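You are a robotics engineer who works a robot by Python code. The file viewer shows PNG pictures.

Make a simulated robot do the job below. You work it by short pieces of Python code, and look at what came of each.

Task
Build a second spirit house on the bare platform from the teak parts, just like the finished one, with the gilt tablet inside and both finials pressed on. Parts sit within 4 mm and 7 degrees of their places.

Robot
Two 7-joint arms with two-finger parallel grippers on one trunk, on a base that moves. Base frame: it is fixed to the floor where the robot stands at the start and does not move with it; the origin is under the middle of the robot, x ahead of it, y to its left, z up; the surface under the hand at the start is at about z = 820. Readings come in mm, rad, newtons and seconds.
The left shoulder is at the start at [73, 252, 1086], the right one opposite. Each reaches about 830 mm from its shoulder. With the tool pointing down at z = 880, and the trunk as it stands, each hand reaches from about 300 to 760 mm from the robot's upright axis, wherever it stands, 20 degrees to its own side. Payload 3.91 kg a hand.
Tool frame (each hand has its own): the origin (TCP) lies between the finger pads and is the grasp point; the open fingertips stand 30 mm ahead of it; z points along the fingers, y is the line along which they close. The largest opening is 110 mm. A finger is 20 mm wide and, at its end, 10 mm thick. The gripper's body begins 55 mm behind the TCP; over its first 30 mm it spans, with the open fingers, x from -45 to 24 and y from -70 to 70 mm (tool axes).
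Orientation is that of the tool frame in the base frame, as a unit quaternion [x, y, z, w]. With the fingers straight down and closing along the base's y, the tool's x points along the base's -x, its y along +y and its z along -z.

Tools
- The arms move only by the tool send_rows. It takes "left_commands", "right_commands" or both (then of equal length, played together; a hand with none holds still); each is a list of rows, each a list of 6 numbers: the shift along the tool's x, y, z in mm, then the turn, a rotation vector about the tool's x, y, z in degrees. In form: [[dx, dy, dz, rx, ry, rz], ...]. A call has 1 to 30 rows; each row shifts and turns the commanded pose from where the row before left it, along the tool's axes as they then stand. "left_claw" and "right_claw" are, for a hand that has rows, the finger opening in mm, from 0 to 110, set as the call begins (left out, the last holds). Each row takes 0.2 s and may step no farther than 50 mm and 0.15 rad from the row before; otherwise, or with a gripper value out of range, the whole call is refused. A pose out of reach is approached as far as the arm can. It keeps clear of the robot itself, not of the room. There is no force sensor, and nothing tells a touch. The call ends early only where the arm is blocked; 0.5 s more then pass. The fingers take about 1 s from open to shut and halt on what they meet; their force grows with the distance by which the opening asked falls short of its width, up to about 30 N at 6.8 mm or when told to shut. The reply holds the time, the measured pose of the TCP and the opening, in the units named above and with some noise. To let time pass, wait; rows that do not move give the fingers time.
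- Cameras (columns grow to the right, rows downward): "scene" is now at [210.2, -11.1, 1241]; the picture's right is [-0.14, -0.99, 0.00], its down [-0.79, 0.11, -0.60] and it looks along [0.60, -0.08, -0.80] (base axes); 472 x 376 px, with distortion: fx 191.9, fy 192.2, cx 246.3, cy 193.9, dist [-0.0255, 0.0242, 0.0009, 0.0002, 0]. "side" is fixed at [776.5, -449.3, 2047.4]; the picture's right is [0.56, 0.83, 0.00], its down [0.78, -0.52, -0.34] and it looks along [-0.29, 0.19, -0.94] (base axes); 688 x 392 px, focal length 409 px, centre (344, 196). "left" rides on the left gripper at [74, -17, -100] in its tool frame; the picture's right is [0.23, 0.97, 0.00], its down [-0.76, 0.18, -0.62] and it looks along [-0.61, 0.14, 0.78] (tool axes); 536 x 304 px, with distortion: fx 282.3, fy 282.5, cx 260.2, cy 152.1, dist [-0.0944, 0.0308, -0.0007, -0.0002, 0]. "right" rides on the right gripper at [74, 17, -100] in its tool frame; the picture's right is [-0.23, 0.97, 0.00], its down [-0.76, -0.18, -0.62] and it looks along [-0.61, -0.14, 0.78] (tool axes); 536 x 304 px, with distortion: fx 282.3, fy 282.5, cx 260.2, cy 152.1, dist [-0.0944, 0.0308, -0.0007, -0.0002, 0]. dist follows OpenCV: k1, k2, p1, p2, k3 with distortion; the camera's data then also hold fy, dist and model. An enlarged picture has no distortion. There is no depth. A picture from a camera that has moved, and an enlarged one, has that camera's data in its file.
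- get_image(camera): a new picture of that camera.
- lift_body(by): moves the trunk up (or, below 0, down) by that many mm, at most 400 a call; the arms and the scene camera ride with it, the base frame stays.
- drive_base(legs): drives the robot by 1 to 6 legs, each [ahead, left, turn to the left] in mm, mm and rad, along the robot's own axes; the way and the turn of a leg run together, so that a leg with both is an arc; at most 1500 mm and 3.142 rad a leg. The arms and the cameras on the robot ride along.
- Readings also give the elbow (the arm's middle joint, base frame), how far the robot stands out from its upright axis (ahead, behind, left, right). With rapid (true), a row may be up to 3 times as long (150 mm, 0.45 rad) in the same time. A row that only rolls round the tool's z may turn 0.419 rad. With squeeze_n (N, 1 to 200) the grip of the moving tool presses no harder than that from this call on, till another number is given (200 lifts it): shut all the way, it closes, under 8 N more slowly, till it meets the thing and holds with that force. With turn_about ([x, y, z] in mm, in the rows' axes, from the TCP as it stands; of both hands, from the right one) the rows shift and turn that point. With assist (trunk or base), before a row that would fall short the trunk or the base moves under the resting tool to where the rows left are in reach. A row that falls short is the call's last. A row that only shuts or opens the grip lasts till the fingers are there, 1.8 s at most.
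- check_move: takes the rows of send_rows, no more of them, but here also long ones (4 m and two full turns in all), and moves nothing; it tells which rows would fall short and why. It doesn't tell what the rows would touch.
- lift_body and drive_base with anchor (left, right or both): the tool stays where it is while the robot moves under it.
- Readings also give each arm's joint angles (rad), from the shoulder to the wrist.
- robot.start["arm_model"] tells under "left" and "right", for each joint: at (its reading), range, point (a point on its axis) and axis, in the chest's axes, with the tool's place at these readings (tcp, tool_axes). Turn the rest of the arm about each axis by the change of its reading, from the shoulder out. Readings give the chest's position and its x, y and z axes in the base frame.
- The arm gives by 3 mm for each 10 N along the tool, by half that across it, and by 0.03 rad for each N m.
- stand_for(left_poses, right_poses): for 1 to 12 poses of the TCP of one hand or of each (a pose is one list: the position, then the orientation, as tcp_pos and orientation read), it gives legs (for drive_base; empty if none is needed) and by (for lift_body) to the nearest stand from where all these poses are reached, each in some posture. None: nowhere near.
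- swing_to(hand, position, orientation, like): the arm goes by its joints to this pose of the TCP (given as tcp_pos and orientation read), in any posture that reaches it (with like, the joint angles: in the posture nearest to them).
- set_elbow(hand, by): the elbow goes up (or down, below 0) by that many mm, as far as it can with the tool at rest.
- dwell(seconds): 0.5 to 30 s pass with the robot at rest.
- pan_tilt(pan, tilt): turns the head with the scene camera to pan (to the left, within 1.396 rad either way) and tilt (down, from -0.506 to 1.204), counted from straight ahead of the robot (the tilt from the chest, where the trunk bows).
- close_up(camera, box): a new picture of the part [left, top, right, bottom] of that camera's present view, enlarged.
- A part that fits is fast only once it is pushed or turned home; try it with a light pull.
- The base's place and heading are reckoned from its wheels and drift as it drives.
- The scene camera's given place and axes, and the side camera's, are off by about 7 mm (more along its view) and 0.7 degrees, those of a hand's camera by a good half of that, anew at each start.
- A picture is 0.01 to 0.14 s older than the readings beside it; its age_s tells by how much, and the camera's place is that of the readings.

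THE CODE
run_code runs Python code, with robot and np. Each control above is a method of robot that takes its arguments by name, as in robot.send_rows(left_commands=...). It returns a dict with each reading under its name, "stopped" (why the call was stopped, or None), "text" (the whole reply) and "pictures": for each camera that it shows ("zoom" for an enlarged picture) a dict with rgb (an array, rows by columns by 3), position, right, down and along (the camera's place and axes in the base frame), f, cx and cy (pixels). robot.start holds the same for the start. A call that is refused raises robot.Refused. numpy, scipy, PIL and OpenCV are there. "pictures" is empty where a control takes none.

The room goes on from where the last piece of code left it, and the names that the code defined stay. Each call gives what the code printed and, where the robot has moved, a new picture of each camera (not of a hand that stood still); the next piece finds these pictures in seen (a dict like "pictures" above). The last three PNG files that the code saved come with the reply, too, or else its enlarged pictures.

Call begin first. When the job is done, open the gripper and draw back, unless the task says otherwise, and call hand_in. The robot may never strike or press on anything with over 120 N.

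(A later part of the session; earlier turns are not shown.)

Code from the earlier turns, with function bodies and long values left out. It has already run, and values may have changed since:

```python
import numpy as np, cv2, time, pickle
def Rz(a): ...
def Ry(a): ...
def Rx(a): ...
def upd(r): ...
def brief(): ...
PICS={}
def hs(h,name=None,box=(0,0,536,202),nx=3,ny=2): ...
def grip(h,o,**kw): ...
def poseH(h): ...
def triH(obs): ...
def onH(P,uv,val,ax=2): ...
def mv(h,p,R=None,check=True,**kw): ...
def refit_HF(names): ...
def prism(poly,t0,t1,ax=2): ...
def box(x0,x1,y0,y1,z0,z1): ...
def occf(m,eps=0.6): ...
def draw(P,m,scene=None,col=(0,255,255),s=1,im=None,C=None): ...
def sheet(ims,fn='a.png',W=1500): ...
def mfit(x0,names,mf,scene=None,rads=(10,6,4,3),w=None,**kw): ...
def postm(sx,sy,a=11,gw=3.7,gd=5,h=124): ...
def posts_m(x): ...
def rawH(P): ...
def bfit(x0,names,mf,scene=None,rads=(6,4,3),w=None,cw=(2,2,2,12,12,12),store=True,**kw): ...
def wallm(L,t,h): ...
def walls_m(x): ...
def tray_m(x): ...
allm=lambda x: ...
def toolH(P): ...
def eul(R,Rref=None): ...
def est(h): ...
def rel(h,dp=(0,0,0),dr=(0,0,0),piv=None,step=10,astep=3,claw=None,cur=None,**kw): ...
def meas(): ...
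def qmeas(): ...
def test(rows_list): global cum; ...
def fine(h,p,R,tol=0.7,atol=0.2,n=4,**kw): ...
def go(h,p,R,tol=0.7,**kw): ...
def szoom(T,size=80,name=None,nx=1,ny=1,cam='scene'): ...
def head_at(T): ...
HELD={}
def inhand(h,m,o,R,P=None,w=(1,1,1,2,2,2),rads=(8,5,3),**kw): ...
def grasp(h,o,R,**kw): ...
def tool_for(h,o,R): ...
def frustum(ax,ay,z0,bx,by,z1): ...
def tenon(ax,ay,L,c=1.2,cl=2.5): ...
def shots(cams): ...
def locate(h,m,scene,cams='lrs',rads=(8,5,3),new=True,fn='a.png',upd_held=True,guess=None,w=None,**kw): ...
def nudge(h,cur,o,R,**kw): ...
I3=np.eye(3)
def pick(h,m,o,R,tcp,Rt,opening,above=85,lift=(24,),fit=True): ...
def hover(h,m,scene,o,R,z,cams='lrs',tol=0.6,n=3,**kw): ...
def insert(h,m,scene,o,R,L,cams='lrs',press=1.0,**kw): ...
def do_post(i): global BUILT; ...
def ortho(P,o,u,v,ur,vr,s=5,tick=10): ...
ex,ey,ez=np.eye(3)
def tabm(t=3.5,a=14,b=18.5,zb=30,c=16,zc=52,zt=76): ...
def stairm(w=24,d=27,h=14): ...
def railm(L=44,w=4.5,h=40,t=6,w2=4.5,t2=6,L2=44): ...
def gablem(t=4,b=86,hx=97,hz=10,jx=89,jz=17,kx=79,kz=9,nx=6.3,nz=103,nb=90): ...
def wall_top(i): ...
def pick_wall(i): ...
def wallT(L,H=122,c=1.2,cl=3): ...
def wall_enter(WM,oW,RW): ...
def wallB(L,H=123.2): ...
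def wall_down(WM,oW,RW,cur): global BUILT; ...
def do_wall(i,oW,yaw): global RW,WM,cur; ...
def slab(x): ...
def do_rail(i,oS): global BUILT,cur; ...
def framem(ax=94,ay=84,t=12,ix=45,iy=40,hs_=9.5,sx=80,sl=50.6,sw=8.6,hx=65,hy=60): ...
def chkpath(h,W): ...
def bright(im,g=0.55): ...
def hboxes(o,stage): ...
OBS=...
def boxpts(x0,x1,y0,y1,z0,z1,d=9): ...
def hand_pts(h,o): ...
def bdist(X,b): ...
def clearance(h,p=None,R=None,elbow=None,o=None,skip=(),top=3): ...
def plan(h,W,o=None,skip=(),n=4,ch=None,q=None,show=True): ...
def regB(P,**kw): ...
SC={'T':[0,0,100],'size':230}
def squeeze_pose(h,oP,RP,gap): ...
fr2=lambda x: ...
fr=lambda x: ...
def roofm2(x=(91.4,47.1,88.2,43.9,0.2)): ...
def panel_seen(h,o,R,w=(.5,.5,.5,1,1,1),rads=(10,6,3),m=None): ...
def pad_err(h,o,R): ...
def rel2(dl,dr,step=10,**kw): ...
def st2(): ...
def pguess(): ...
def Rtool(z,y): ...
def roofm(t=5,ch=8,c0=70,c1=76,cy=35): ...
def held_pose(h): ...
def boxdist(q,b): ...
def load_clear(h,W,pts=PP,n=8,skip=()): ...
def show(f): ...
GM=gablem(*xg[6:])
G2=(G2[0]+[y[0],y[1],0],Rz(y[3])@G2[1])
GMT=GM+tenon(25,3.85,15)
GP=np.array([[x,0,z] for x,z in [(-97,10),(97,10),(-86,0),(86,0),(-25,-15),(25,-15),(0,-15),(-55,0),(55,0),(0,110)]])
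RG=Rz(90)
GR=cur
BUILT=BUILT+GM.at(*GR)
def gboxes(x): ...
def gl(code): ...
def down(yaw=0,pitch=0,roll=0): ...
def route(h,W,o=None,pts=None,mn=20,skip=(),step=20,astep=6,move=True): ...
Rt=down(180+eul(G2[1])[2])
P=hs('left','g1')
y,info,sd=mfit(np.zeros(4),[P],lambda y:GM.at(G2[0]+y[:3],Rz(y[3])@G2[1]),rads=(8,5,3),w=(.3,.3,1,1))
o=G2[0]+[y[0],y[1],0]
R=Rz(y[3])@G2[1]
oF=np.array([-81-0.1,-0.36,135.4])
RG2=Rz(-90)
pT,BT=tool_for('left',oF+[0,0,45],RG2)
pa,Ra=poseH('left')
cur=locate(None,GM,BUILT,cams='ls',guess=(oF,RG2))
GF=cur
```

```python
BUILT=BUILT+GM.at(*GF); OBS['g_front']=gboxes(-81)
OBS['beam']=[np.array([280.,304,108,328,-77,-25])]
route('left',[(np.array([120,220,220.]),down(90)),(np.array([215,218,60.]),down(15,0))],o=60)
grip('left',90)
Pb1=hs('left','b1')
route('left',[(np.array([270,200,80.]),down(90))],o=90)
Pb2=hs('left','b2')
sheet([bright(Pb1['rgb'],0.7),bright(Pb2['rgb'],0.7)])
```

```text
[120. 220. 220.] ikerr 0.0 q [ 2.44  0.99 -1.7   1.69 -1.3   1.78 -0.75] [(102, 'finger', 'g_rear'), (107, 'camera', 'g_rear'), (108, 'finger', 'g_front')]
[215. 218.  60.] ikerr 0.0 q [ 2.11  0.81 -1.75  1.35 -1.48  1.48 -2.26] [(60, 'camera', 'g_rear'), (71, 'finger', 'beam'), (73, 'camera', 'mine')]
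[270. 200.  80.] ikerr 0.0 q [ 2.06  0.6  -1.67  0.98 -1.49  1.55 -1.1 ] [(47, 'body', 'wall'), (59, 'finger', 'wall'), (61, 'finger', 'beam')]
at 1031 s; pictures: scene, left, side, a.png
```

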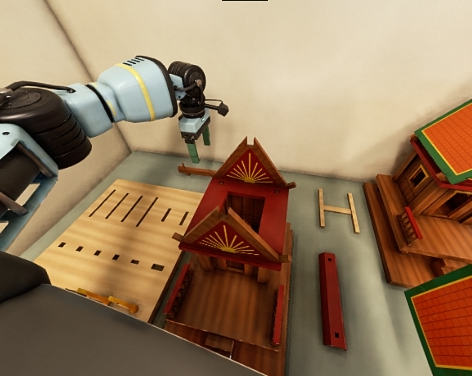

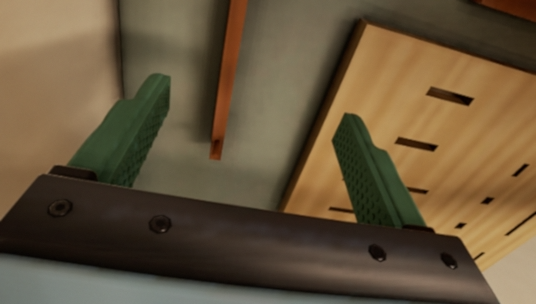

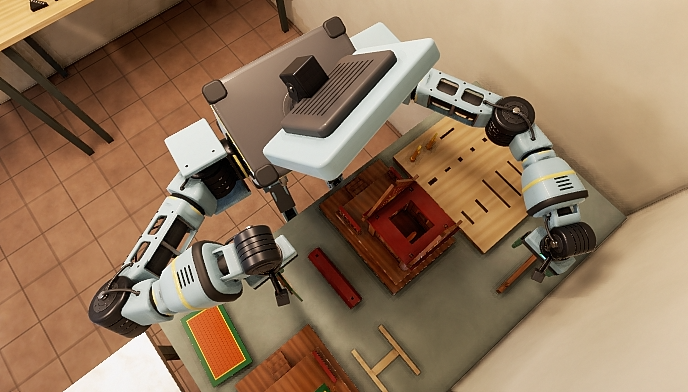

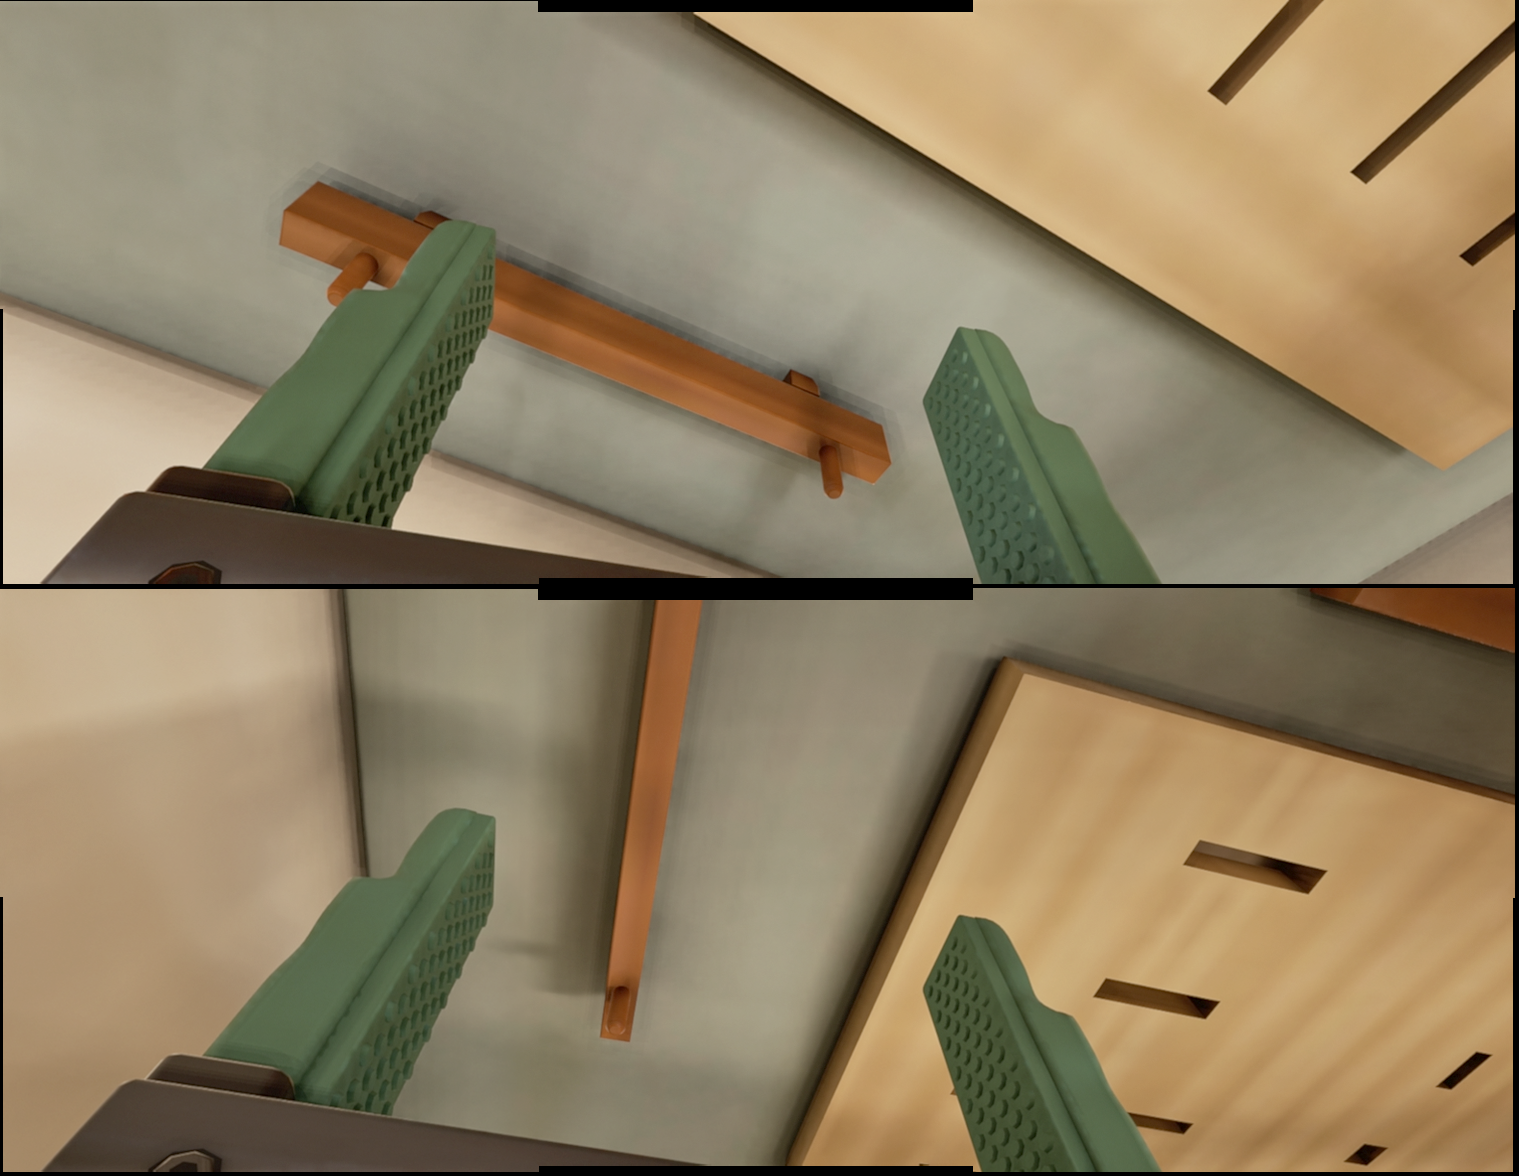

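```python
print(triH([('b1',(874,483)),('b2',(601,448))]), triH([('b1',(890,462)),('b2',(629,452))]))
def cyl(cx,cy,r,z0,z1,n=16):
    pts=[(cx+r*np.cos(a),cy+r*np.sin(a)) for a in np.arange(n)*2*np.pi/n]
    return prism(pts,z0,z1,2)
def beamm(w=6,h=20,L=105,l0=66,l1=76,lh=8):
    return box(-L,L,-w,w,-h,0)+box(l0,l1,-w,w,-h-lh,-h)+box(-l1,-l0,-w,w,-h-lh,-h)
t=triH([('b1',(874,483)),('b2',(601,448))]); t=t[0] if isinstance(t,tuple) else t
zt=t[2]
print([onH(Pb1,uv,zt) for uv in [(279,244),(284,210),(890,462),(874,483)]])
a=ortho(Pb1,[286,0,0],ey,ez,(95,345),(-85,-15),s=6,tick=10)
sheet([bright(np.array(a))])
```

```text
(array([292.24, 321.54, -44.68]), array([0.5, 0.5])) (array([281.08, 321.07, -44.98]), array([0.2, 0.2]))
[array([296.77, 111.57, -44.68]), array([284.98, 111.43, -44.68]), array([281.01, 321.1 , -44.68]), array([292.58, 322.13, -44.68])]
at 1031 s; pictures: a.png
```

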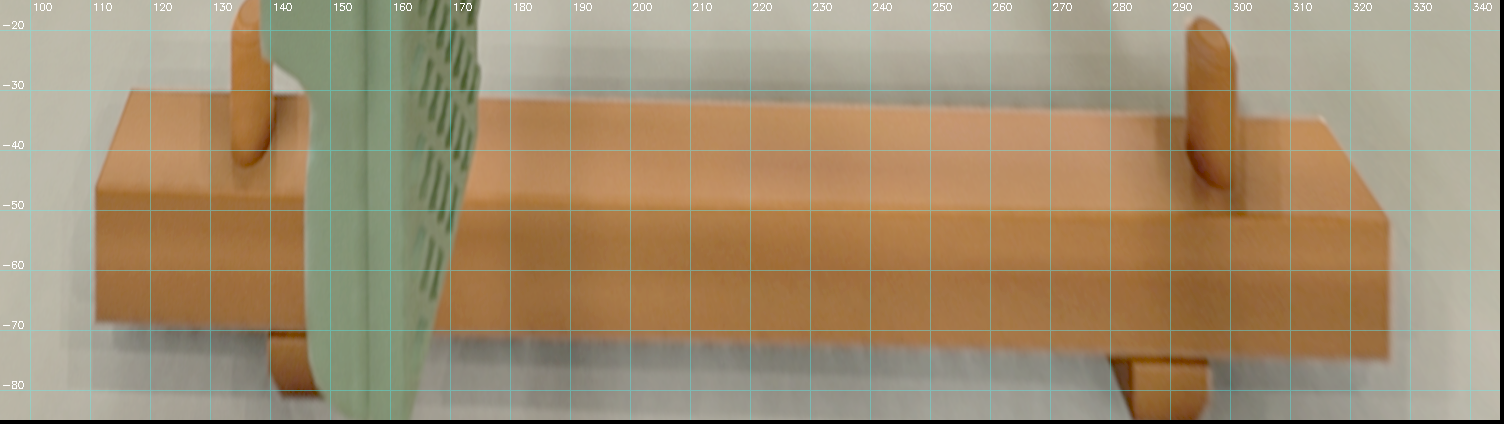

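```python
ob=np.array([288.8,216.5,-44.8]); Rb=Rz(91.1)
f=lambda y:box(-y[6],y[6],-y[4],y[4],-y[5],0).at(ob+y[:3],Rz(y[3])@Rb)
y,info,sd=mfit(np.array([0,0,0,0,6,22,105.]),[Pb1,Pb2],f,rads=(8,5,3),w=(.1,.1,.1,.1,.3,.1,.1)); print(y,info,sd)
ob=ob+y[:3]; Rb=Rz(y[3])@Rb; bw,bh,bl=y[4:]
a=ortho(Pb1,ob+Rb@[0,bw,0],Rb[:,0],ez,(-115,115),(-40,30),s=6.5,tick=5)
b=ortho(Pb1,ob,Rb[:,0],ez,(-115,115),(-20,35),s=6.5,tick=5)
c=ortho(PICS['k1'],ob+Rb@[0,bw,0],Rb[:,0],ez,(-115,115),(-40,30),s=6.5,tick=5)
d=ortho(PICS['k1'],ob,Rb[:,0],ez,(-115,115),(-20,35),s=6.5,tick=5)
sheet([bright(np.array(x)) for x in (a,b,d)])
```

```text
[ -0.43  -0.03   1.25  -0.17   5.92  22.51 104.7 ] [(94, 0.26, 0.94), (49, 0.1, 0.92)] [0.03 0.06 0.1  0.03 0.02 0.13 0.06]
at 1031 s; pictures: a.png
```

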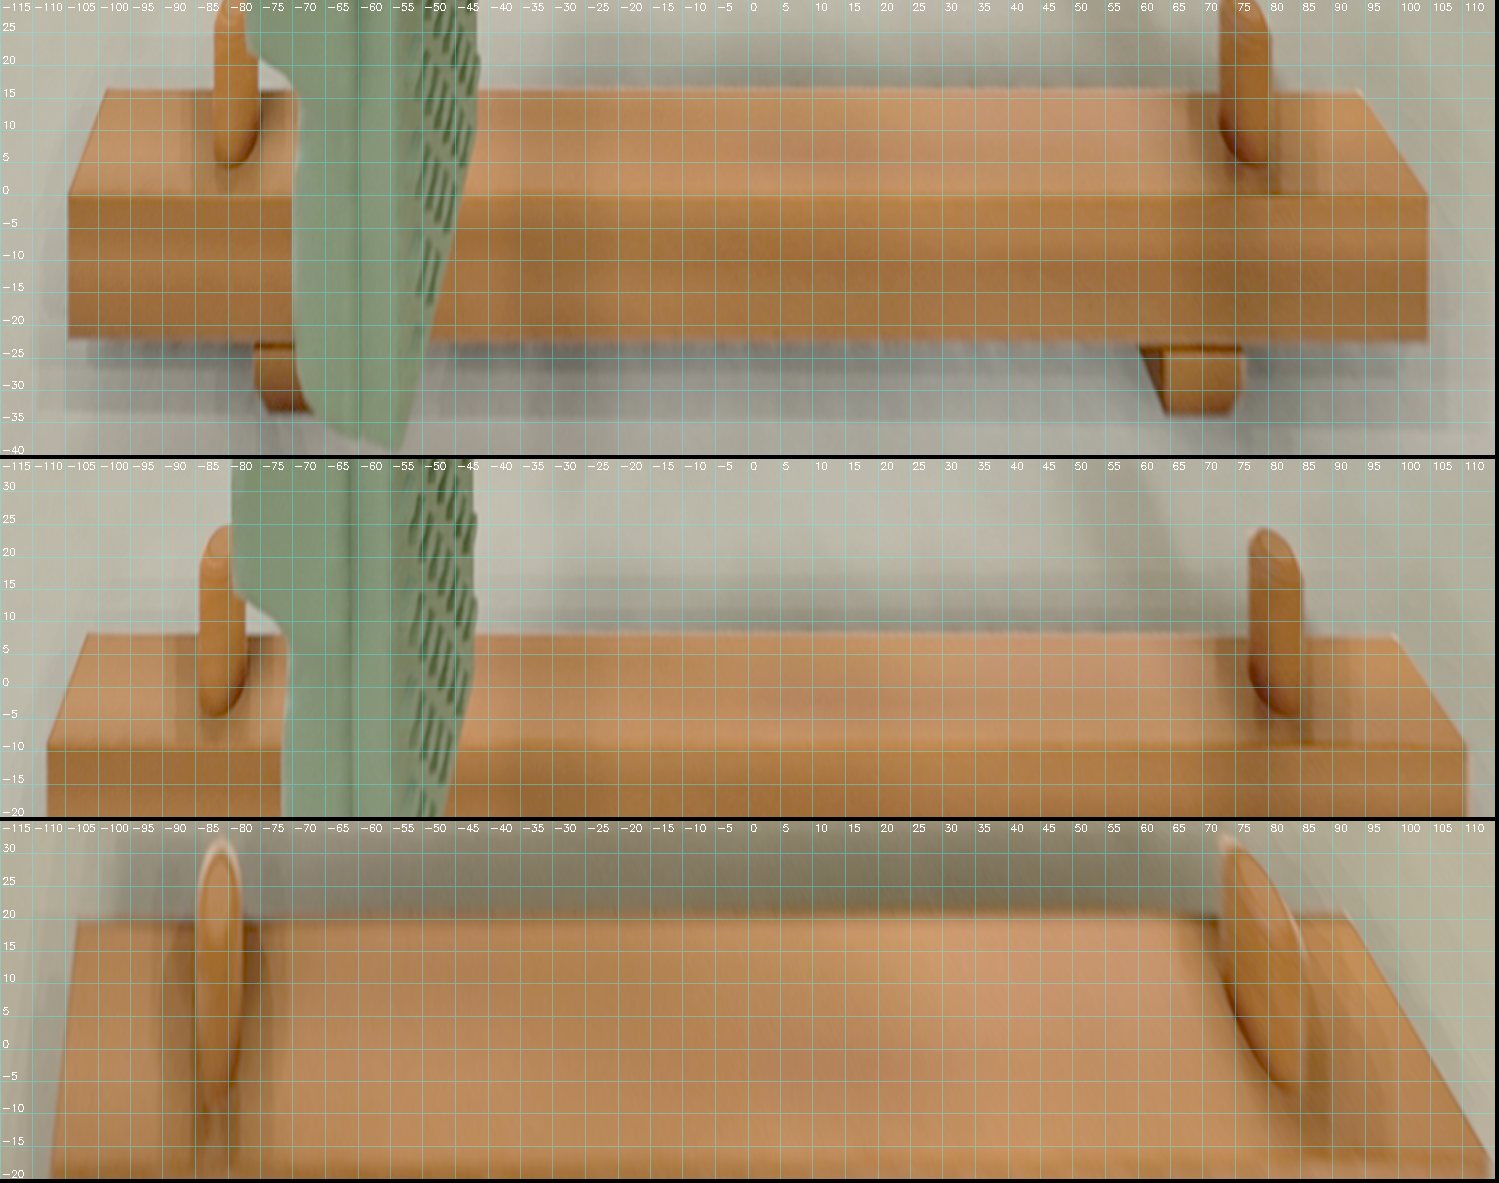

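```python
def lug(s): return prism([(s*64,-22.3),(s*76.4,-22.3),(s*76.4,-28.5),(s*74,-32.5),(s*64,-32.5)][::s],-5.9,5.9,1)
BEAM=box(-105,105,-5.95,5.95,-22.3,0)+lug(1)+lug(-1)
Eb=np.array(BEAM.E).reshape(-1,3); print(Eb.min(0),Eb.max(0))
Rt=down(eul(Rb)[2]); tcp=ob+[0,0,5.6]
route('left',[(tcp+[0,0,70],Rt)],o=40)
go('left',tcp+[0,0,70],Rt,claw=44)
print(chkpath('left',[(tcp,Rt)])); plan('left',[(tcp,Rt)],o=44)
P=hs('left','b3')
y,info,sd=mfit(np.zeros(4),[P],lambda y:BEAM.at(ob+y[:3],Rz(y[3])@Rb),rads=(8,5,3),w=(.3,.3,1,1)); print(y,info,sd)
sheet([draw(P,BEAM.at(ob+y[:3],Rz(y[3])@Rb)),draw(Pb1,BEAM.at(ob,Rb))])
```

```text
[-105.     -5.95  -32.5 ] [105.     5.95   0.  ]
[288.37 216.47  32.05] ikerr 0.0 q [ 1.97  0.54 -1.67  0.79 -1.51  1.47 -1.21] [(27, 'finger', 'beam'), (28, 'body', 'wall'), (46, 'wrist', 'wall')]
every row is in reach
[288.37 216.47 -37.95] ikerr 0.0 q [ 1.89  0.52 -1.68  0.74 -1.52  1.37 -1.23] [(6, 'finger', 'beam'), (6, 'finger', 'table'), (26, 'body', 'wall')]
[ 0.69 -0.75  0.06  0.04] [(85, 0.32, 0.67)] [0.07 0.48 0.44 0.04]
at 1037 s; pictures: scene, left, side, a.png
```

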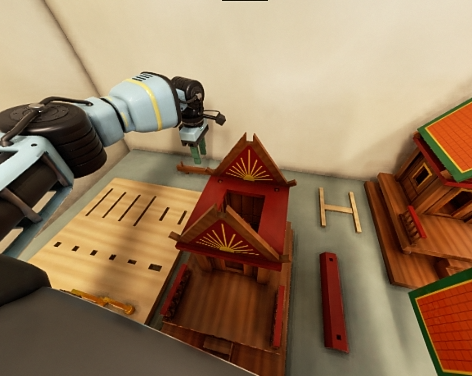

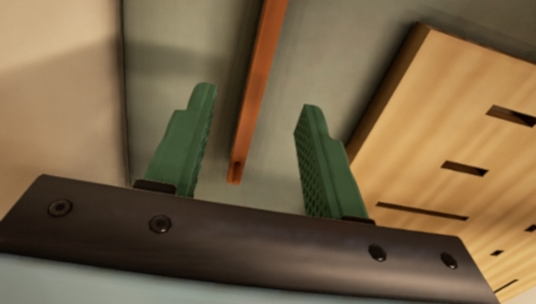

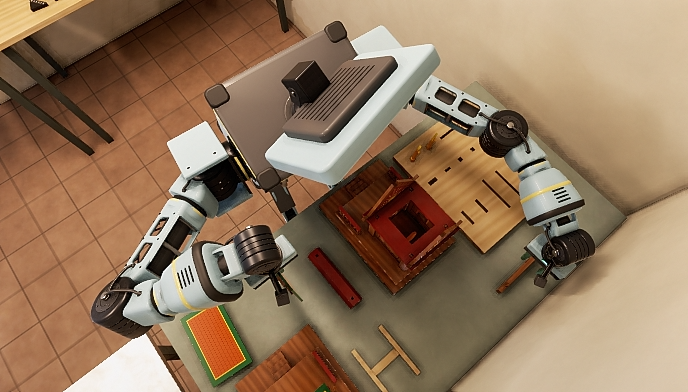

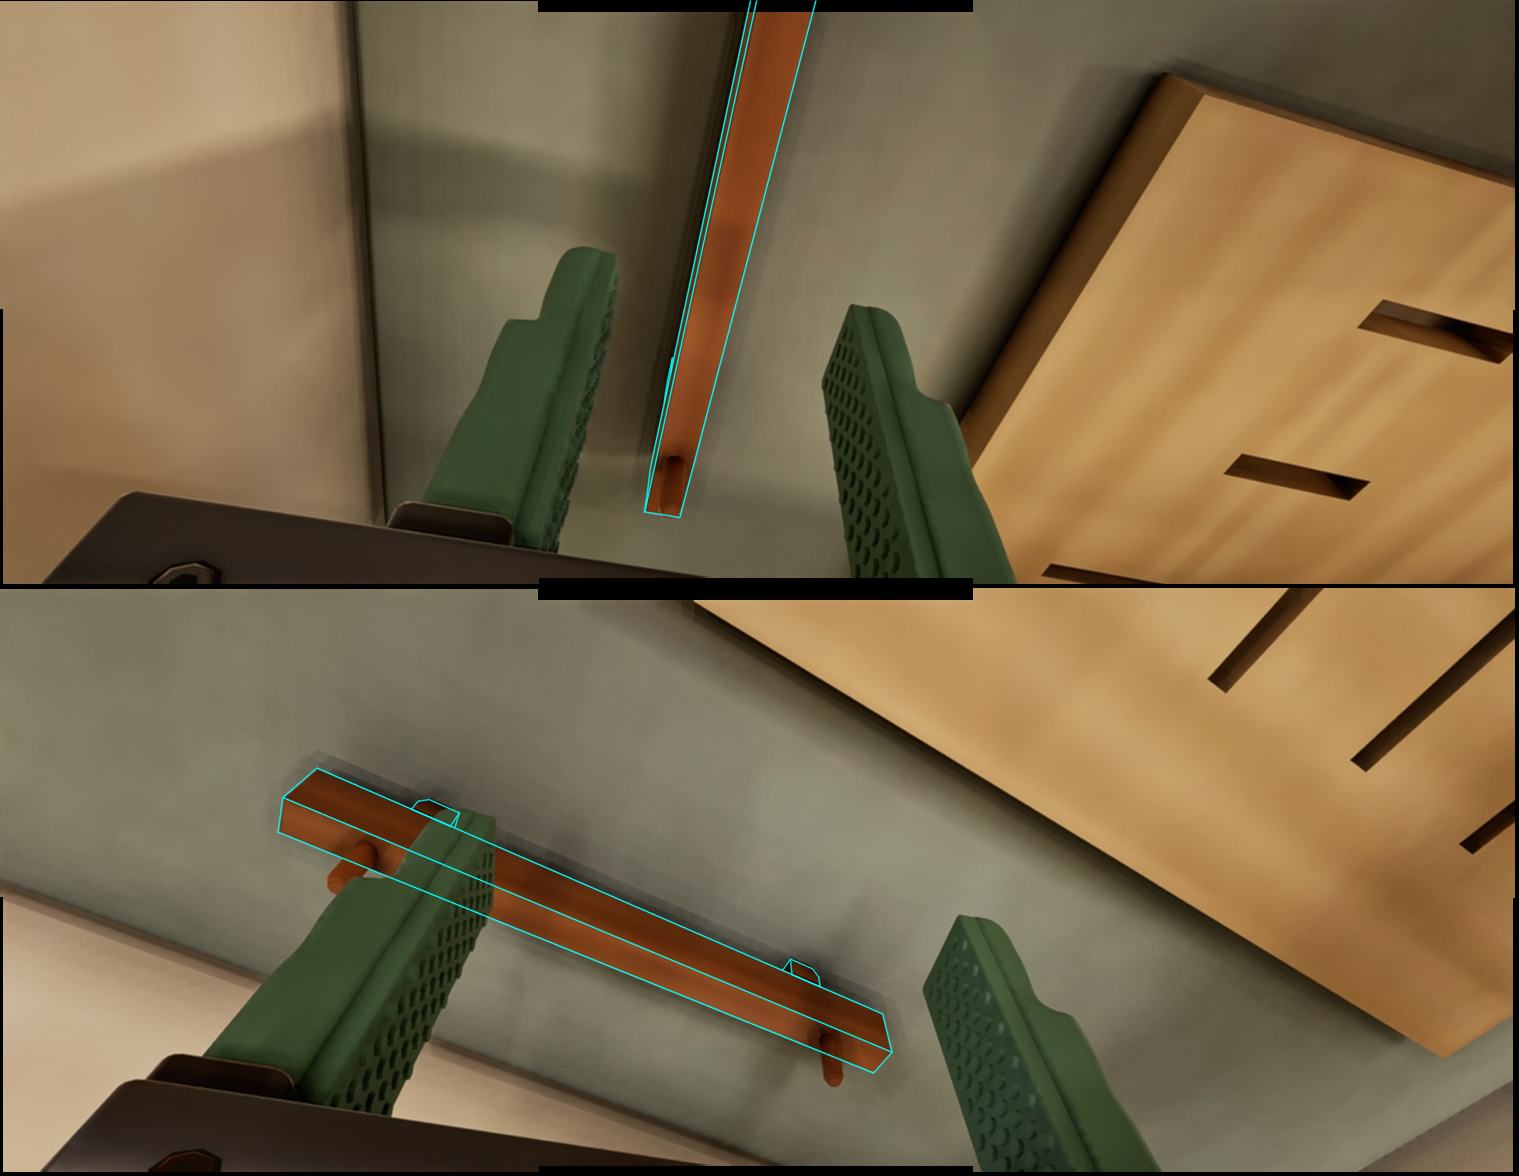

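```python
o=ob+[y[0],y[1]*0.5,0]; R=Rz(y[3])@Rb
pick('left',BEAM,o,R,o+[0,0,5.6],down(eul(R)[2]),44,above=60,lift=(20,80),fit=False)
del OBS['beam']
BP=np.array([[x,0,z] for x in np.linspace(-105,105,15) for z in (21,0,-33)])
oB=np.array([(GR[0][0]+GF[0][0])/2,(GR[0][1]+GF[0][1])/2,135.5+91.3+22.3]); RBm=Rz(180)
pT,BT=tool_for('left',oB+[0,0,55],RBm); print(oB,pT)
pa,Ra=poseH('left')
route('left',[(np.array([190,230,200.]),Ra),(np.array([90,220,pT[2]]),Rz(60)@Ra),(np.array([20,120,pT[2]]),BT),(pT,BT)],o=12,pts=BP,mn=15)
brief()
SC.update(T=[0,0,255],size=150)
cur=hover('left',BEAM,BUILT,oB,RBm,37,cams='ls',n=1)
```

```text
at grasp (array([-0.18,  0.38,  0.09]), array([0.18, 0.2 , 0.01]))
opening 11.0 in hand [ 0.4  -0.19  5.69]
[ -0.27  -0.11 249.1 ] [ -0.65  -0.28 309.79]
[190. 230. 200.] ikerr 0.0 q [ 2.3   0.86 -1.59  1.39 -1.43  1.8  -0.91] [(51, 'body', 'wall'), (69, 'wrist', 'wall'), (86, 'camera', 'wall')]
[ 90.   220.   309.79] ikerr 0.0 q [ 2.56  0.95 -1.57  1.64 -1.2   1.99  0.35] [(140, 'finger', 'g_rear'), (141, 'forearm', 'wall'), (145, 'body', 'wall')]
[ 20.   120.   309.79] ikerr 0.0 q [ 2.66  0.84 -1.6   1.89 -1.    1.85  1.22] [(98, 'finger', 'g_rear'), (122, 'finger', 'g_front'), (125, 'body', 'g_rear')]
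[ -0.65  -0.28 309.79] ikerr 0.0 q [ 2.66  0.53 -1.58  1.82 -0.95  1.73  1.43] [(69, 'finger', 'g_rear'), (74, 'finger', 'g_front'), (123, 'body', 'g_front')]
  load [190. 230. 200.] (109, 'mine', 1.0)
  load [ 90.   220.   309.79] (113, 'g_rear', 0.12)
  load [ 20.   120.   309.79] (95, 'g_front', 1.0)
  load [ -0.65  -0.28 309.79] (25, 'g_rear', 0.88)
left [ 618.1 -141.1 1208.4] z [ 0. -0. -1.] y [ 0.09 -1.    0.  ] open 11.0 q [ 2.7   0.53 -1.64  1.82 -0.93  1.7   1.4 ] elb [517.4, 146.3, 1340.6]
right [ 551.5 -489.7 1135.8] z [ 0.01  0.01 -1.  ] y [ 0.1  -0.99 -0.01] open 5.2 q [ 2.28  1.   -1.22  2.28 -1.07  1.89  1.29] elb [467.9, -765.1, 1212.2]
base [222.7, -248.0, -0.002] chest [261.1, -248.9, 1160.5] [0.9038, -0.0027, -0.4279] trunk [-414.0, 100.0]
   in-hand change [0.69 0.26 1.08] [-0.5  -0.28 -0.08]
   part [ -0.3   -0.91 285.01] rot [ -0.59   0.71 179.98] sd 0.22 [(409, 0.53, 0.7), (478, 0.24, 0.85)]
at 1061 s; pictures: scene, left, side, a.png
```

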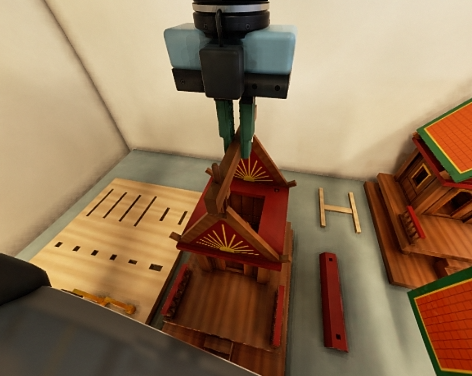

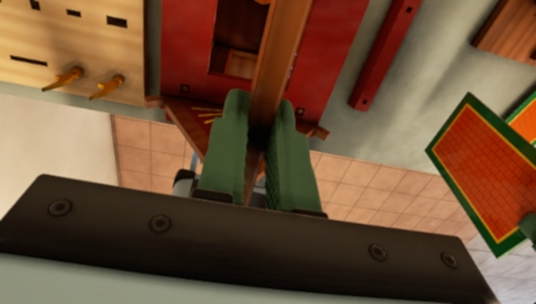

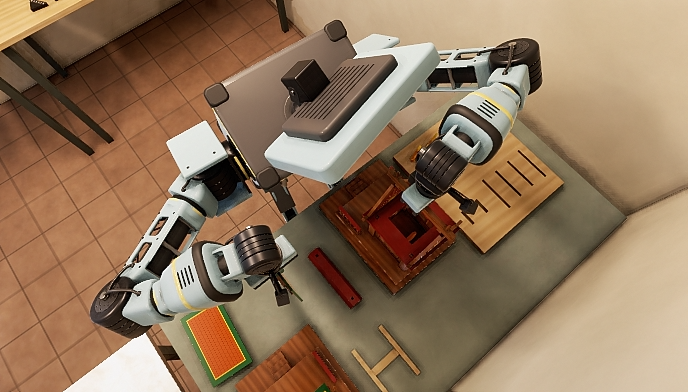

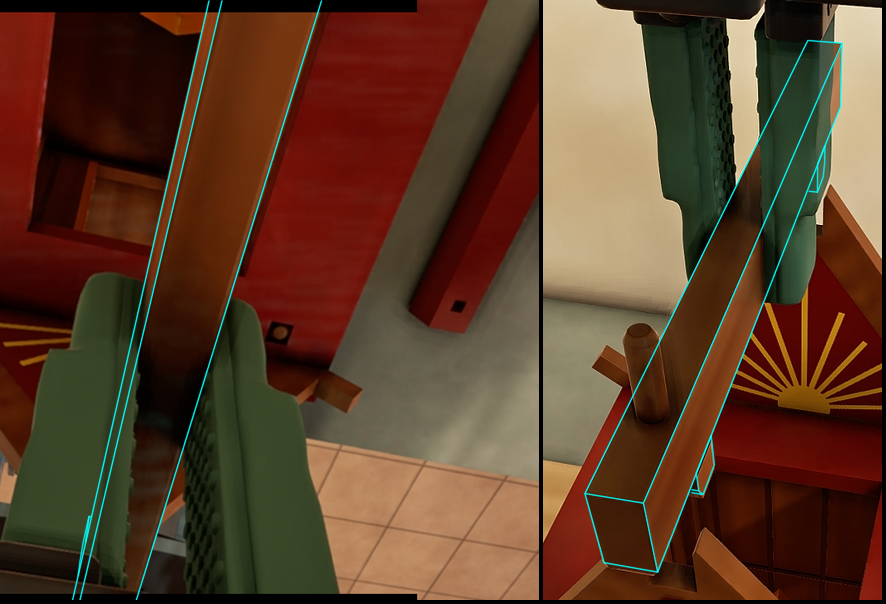

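```python
HELD['left']=(np.array([0.6,0,6.2]),HELD['left'][1])
cur=hover('left',BEAM,BUILT,oB,RBm,24,cams='ls',tol=0.5,n=4)
print(cur[0],eul(cur[1],RBm))
nudge('left',cur,oB+[0,0,20],RBm,step=2); rel('left',[0,0,-7],step=1.5)
cur=locate('left',BEAM,BUILT,'ls'); print(cur[0],eul(cur[1],RBm))
```

```text
in-hand change [0.63 0.07 0.16] [ 0.03  0.05 -0.04]
   part [ -1.19  -0.67 272.89] rot [   1.01    0.23 -179.79] sd 0.21 [(408, 0.43, 0.71), (440, 0.23, 0.85)]
   in-hand change [0.5  0.06 0.65] [-0.13  0.11 -0.03]
   part [ -0.63   0.15 272.21] rot [ -0.39  -0.44 179.85] sd 0.18 [(431, 0.43, 0.7), (449, 0.22, 0.83)]
[ -0.63   0.15 272.21] [ 0.28 -0.25 -0.14]
   in-hand change [-1.11 -0.03 -1.27] [ 0.18 -0.75 -0.07]
   part [ -0.86  -0.85 262.21] rot [  0.76  -0.33 179.91] sd 0.27 [(410, 0.44, 0.73), (416, 0.24, 0.85)]
[ -0.86  -0.85 262.21] [ 0.21  0.48 -0.09]
at 1066 s; pictures: scene, left, side, a.png
```

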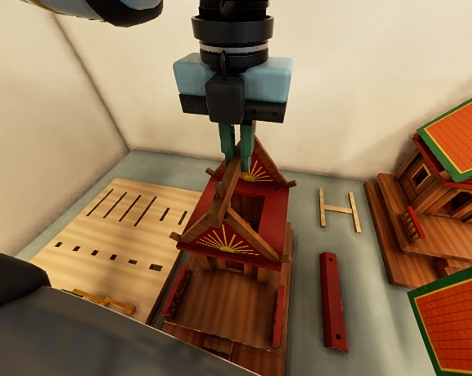

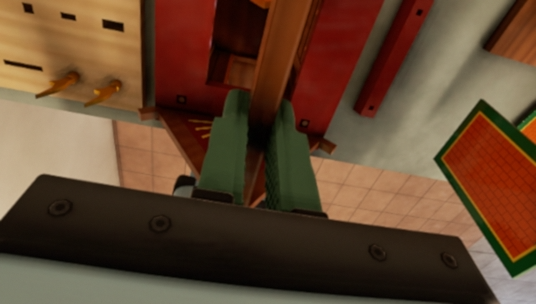

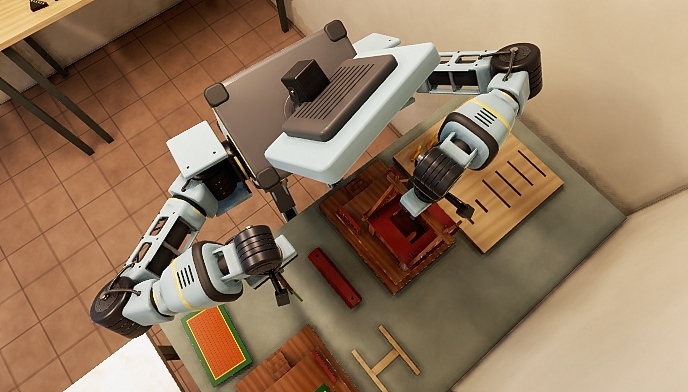

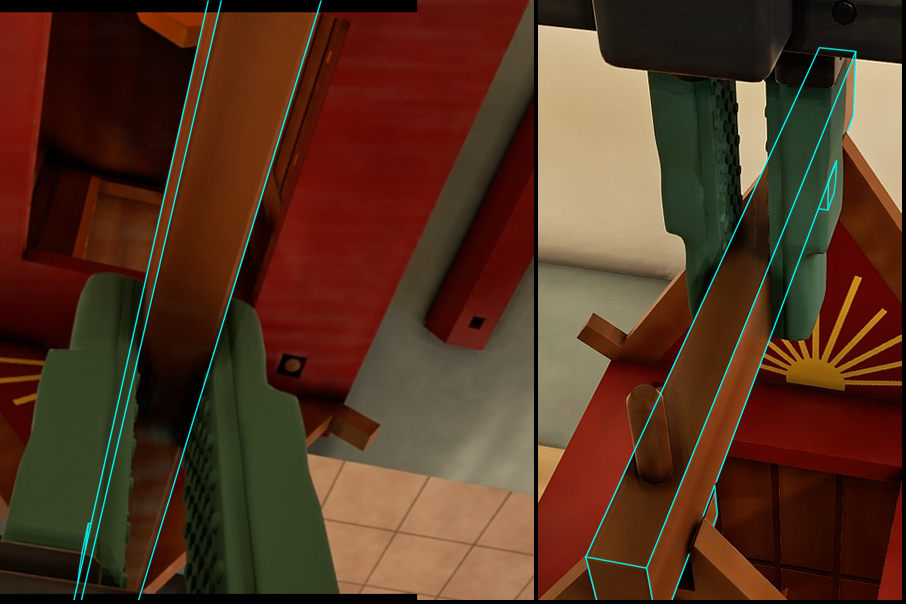

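```python
SC.update(T=[-50,0,240],size=170)
rel('left',[0.5,0.5,0],step=2); rel('left',[0,0,-7],step=1.5)
cur=locate('left',BEAM,BUILT,'ls'); print(cur[0],eul(cur[1],RBm))
assert cur[0][2]<257
rel('left',[0,0,oB[2]-1.0-cur[0][2]],step=1.5)
cur=locate('left',BEAM,BUILT,'ls'); print(cur[0],eul(cur[1],RBm),poseH('left')[0])
```

```text
in-hand change [-0.37 -0.07 -0.12] [-0.17  0.38  0.04]
   part [ -1.14  -0.61 256.99] rot [  0.2   -0.05 179.99] sd 0.24 [(429, 0.42, 0.71), (703, 0.31, 0.83)]
[ -1.14  -0.61 256.99] [ 0.03  0.13 -0.01]
   in-hand change [-0.11 -0.04 -0.46] [ 0.09 -0.02 -0.05]
   part [ -1.01  -0.55 252.36] rot [  -0.05    0.15 -179.92] sd 0.2 [(407, 0.36, 0.78), (705, 0.32, 0.82)]
[ -1.01  -0.55 252.36] [0.09 0.03 0.08] [  0.13   0.62 256.54]
at 1069 s; pictures: scene, left, side, a.png
```

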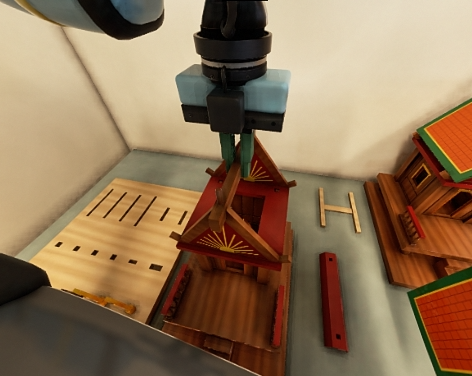

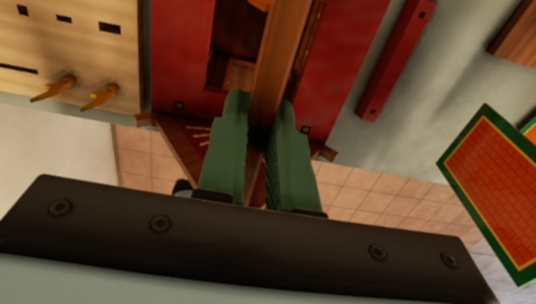

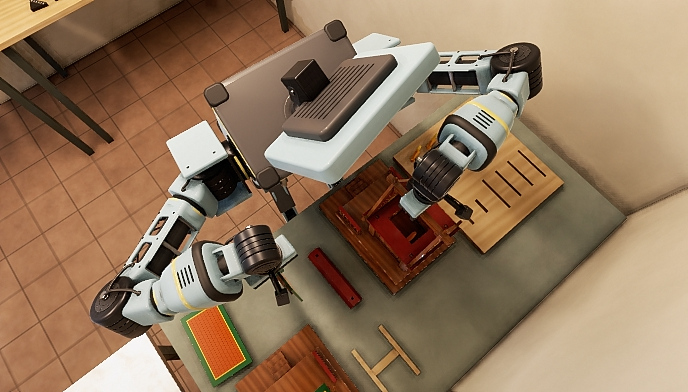

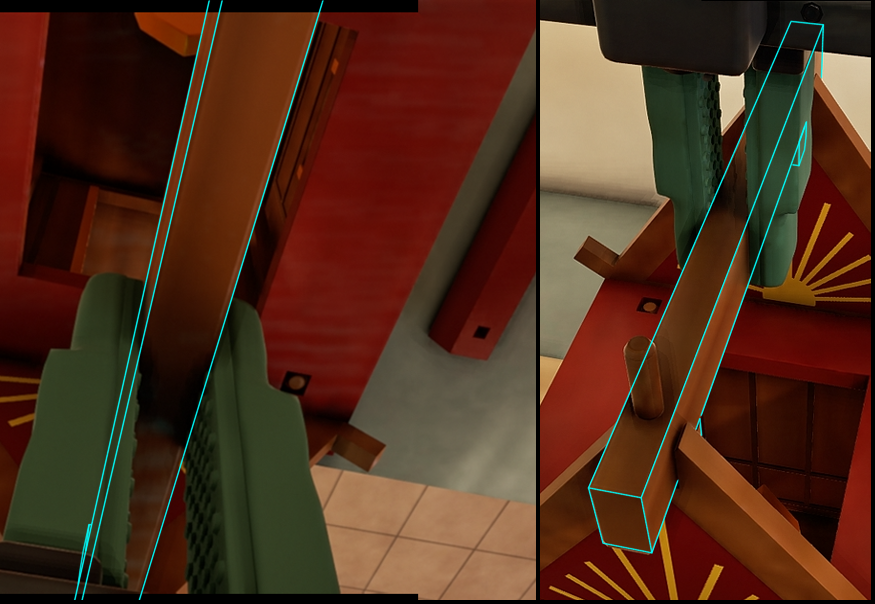

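```python
grip('left',40); upd(robot.dwell(seconds=0.6)); print(poseH('left')[0])
rel('left',[0,0,60],step=12)
route('left',[(np.array([0,130,320.]),down(220,20)),(np.array([10,150,280.]),down(255,50))],o=40)
grip('left',90)
cur=locate(None,BEAM,BUILT,cams='ls',guess=(oB+[0,0,1.5],RBm),fn=None)
P=PICS['l']
a=ortho(P,[0,6,0],ex,ez,(-115,115),(205,280),s=6.5,tick=5)
sheet([draw(P,BEAM.at(*cur),BUILT),bright(np.array(a))])
```

```text
[  0.12   0.52 253.54]
[  0. 130. 320.] ikerr 0.0 q [ 2.73  0.92 -1.75  1.8  -0.7   1.79  1.8 ] [(76, 'finger', 'g_front'), (76, 'finger', 'g_rear'), (124, 'body', 'g_rear')]
[ 10. 150. 280.] ikerr 0.0 q [ 2.63  1.28 -1.83  1.93 -0.53  1.37  2.09] [(78, 'forearm', 'wall'), (99, 'finger', 'g_rear'), (113, 'finger', 'g_front')]
   part [  0.4    0.17 249.68] rot [ -0.09   0.6  179.94] sd 0.11 [(456, 0.37, 0.79), (799, 0.38, 0.82)]
at 1078 s; pictures: scene, left, side, a.png
```

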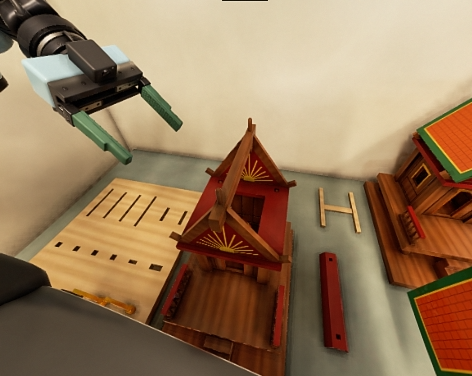

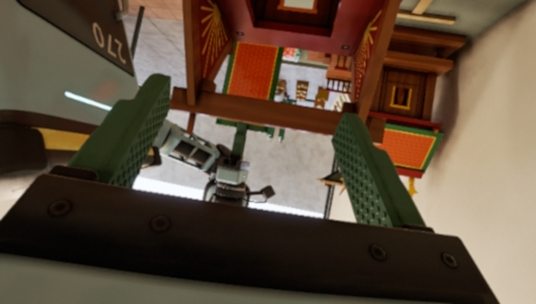

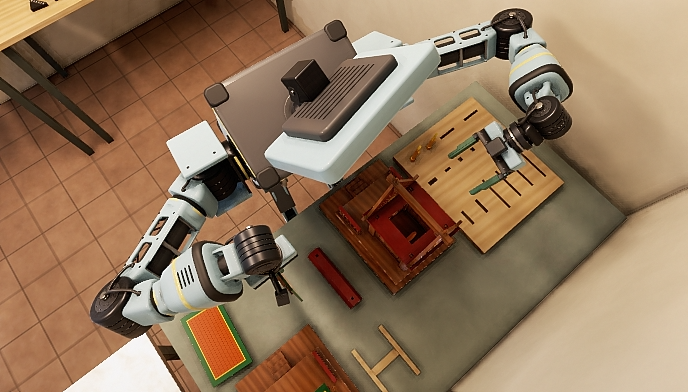

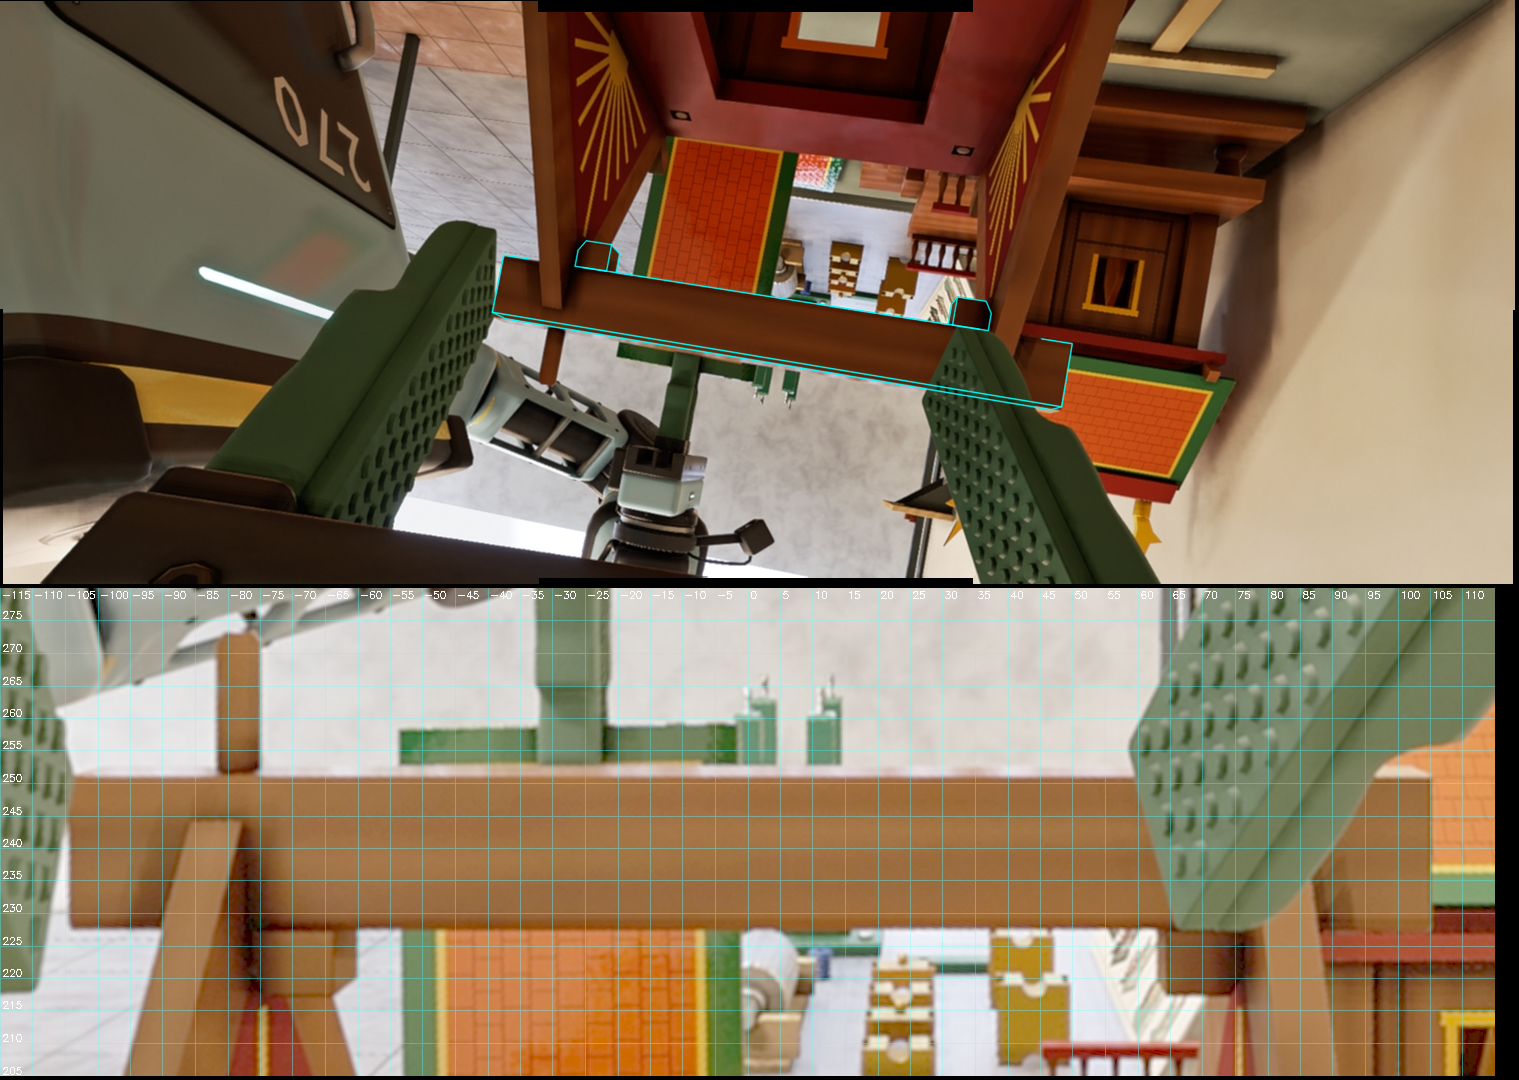

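```python
BEAM=box(-105,105,-5.95,5.95,-23,0)+lug(1).at([0,0,-0.7],I3)+lug(-1).at([0,0,-0.7],I3)
cur=locate(None,BEAM,BUILT,cams='ls',new=False,guess=(oB+[0.5,0,1.5],RBm),fn=None)
BM=cur; BUILT=BUILT+BEAM.at(*BM); OBS['ridge']=[np.array([-105.,105,-6,6,217,272])]
show(refit_HF)
route('left',[(np.array([10,200,300.]),down(255,40))],o=90)
r=upd(robot.drive_base(legs=[[-190,55,0]])); print(r['stopped']); brief()
print(poseH('left')[0],poseH('right')[0])
head_at([0,0,200])
sheet([szoom([0,0,150],400,'s',2,2)['rgb']])
```

```text
part [  0.31  -0.09 250.57] rot [  0.02  -0.32 179.95] sd 0.11 [(476, 0.43, 0.71), (799, 0.37, 0.84)]
## refit_HF (names)
names get_iter n swap build_lis swap get_iter for_iter ->n; PICS n [] list_appe jump_back end_for swap ->n; ->V;
(False,) V build_tup <fn> make_func set_funct:closure set_funct:defaults ->res;
least_squares + NULL res np .r_ HF 'o' [] HF 'yaw' [] build_tup [] C2 .x ->x;
print + NULL 'HF' x 'change' x np .r_ HF 'o' [] HF 'yaw' [] build_tup [] - 'res' res x True C2 .std + NULL|self 0 C1 res x True C2 .mean + NULL|self 0 C1 C7
x None 3 binary_sl HF 'o' ->; float + NULL x 3 [] C1 HF 'yaw' ->; return_co:None swap
swap ->n; reraise
[ 10. 200. 300.] ikerr 0.0 q [ 2.64  1.29 -1.72  1.84 -0.65  1.61  2.14] [(76, 'forearm', 'wall'), (96, 'finger', 'g_rear'), (113, 'finger', 'ridge')]
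None
left [ 420.2  113.4 1197.7] z [-0.1  -0.63 -0.77] y [ 0.99 -0.16  0.  ] open 89.6 q [ 2.62  1.3  -1.7   1.85 -0.65  1.61  2.15] elb [192.0, 372.4, 1218.4]
right [ 361.5 -435.  1135.8] z [ 0.  0. -1.] y [ 0.09 -1.   -0.  ] open 5.2 q [ 2.28  1.   -1.22  2.28 -1.07  1.89  1.29] elb [281.5, -712.1, 1214.1]
base [30.8, -190.0, -0.006] chest [73.5, -192.5, 1161.4] [0.9036, -0.0059, -0.4284] trunk [-414.0, 100.0]
[-172.13  272.2   300.34] [-282.91 -268.09  238.44]
at 1082 s; pictures: scene, right, left, side, a.png
```

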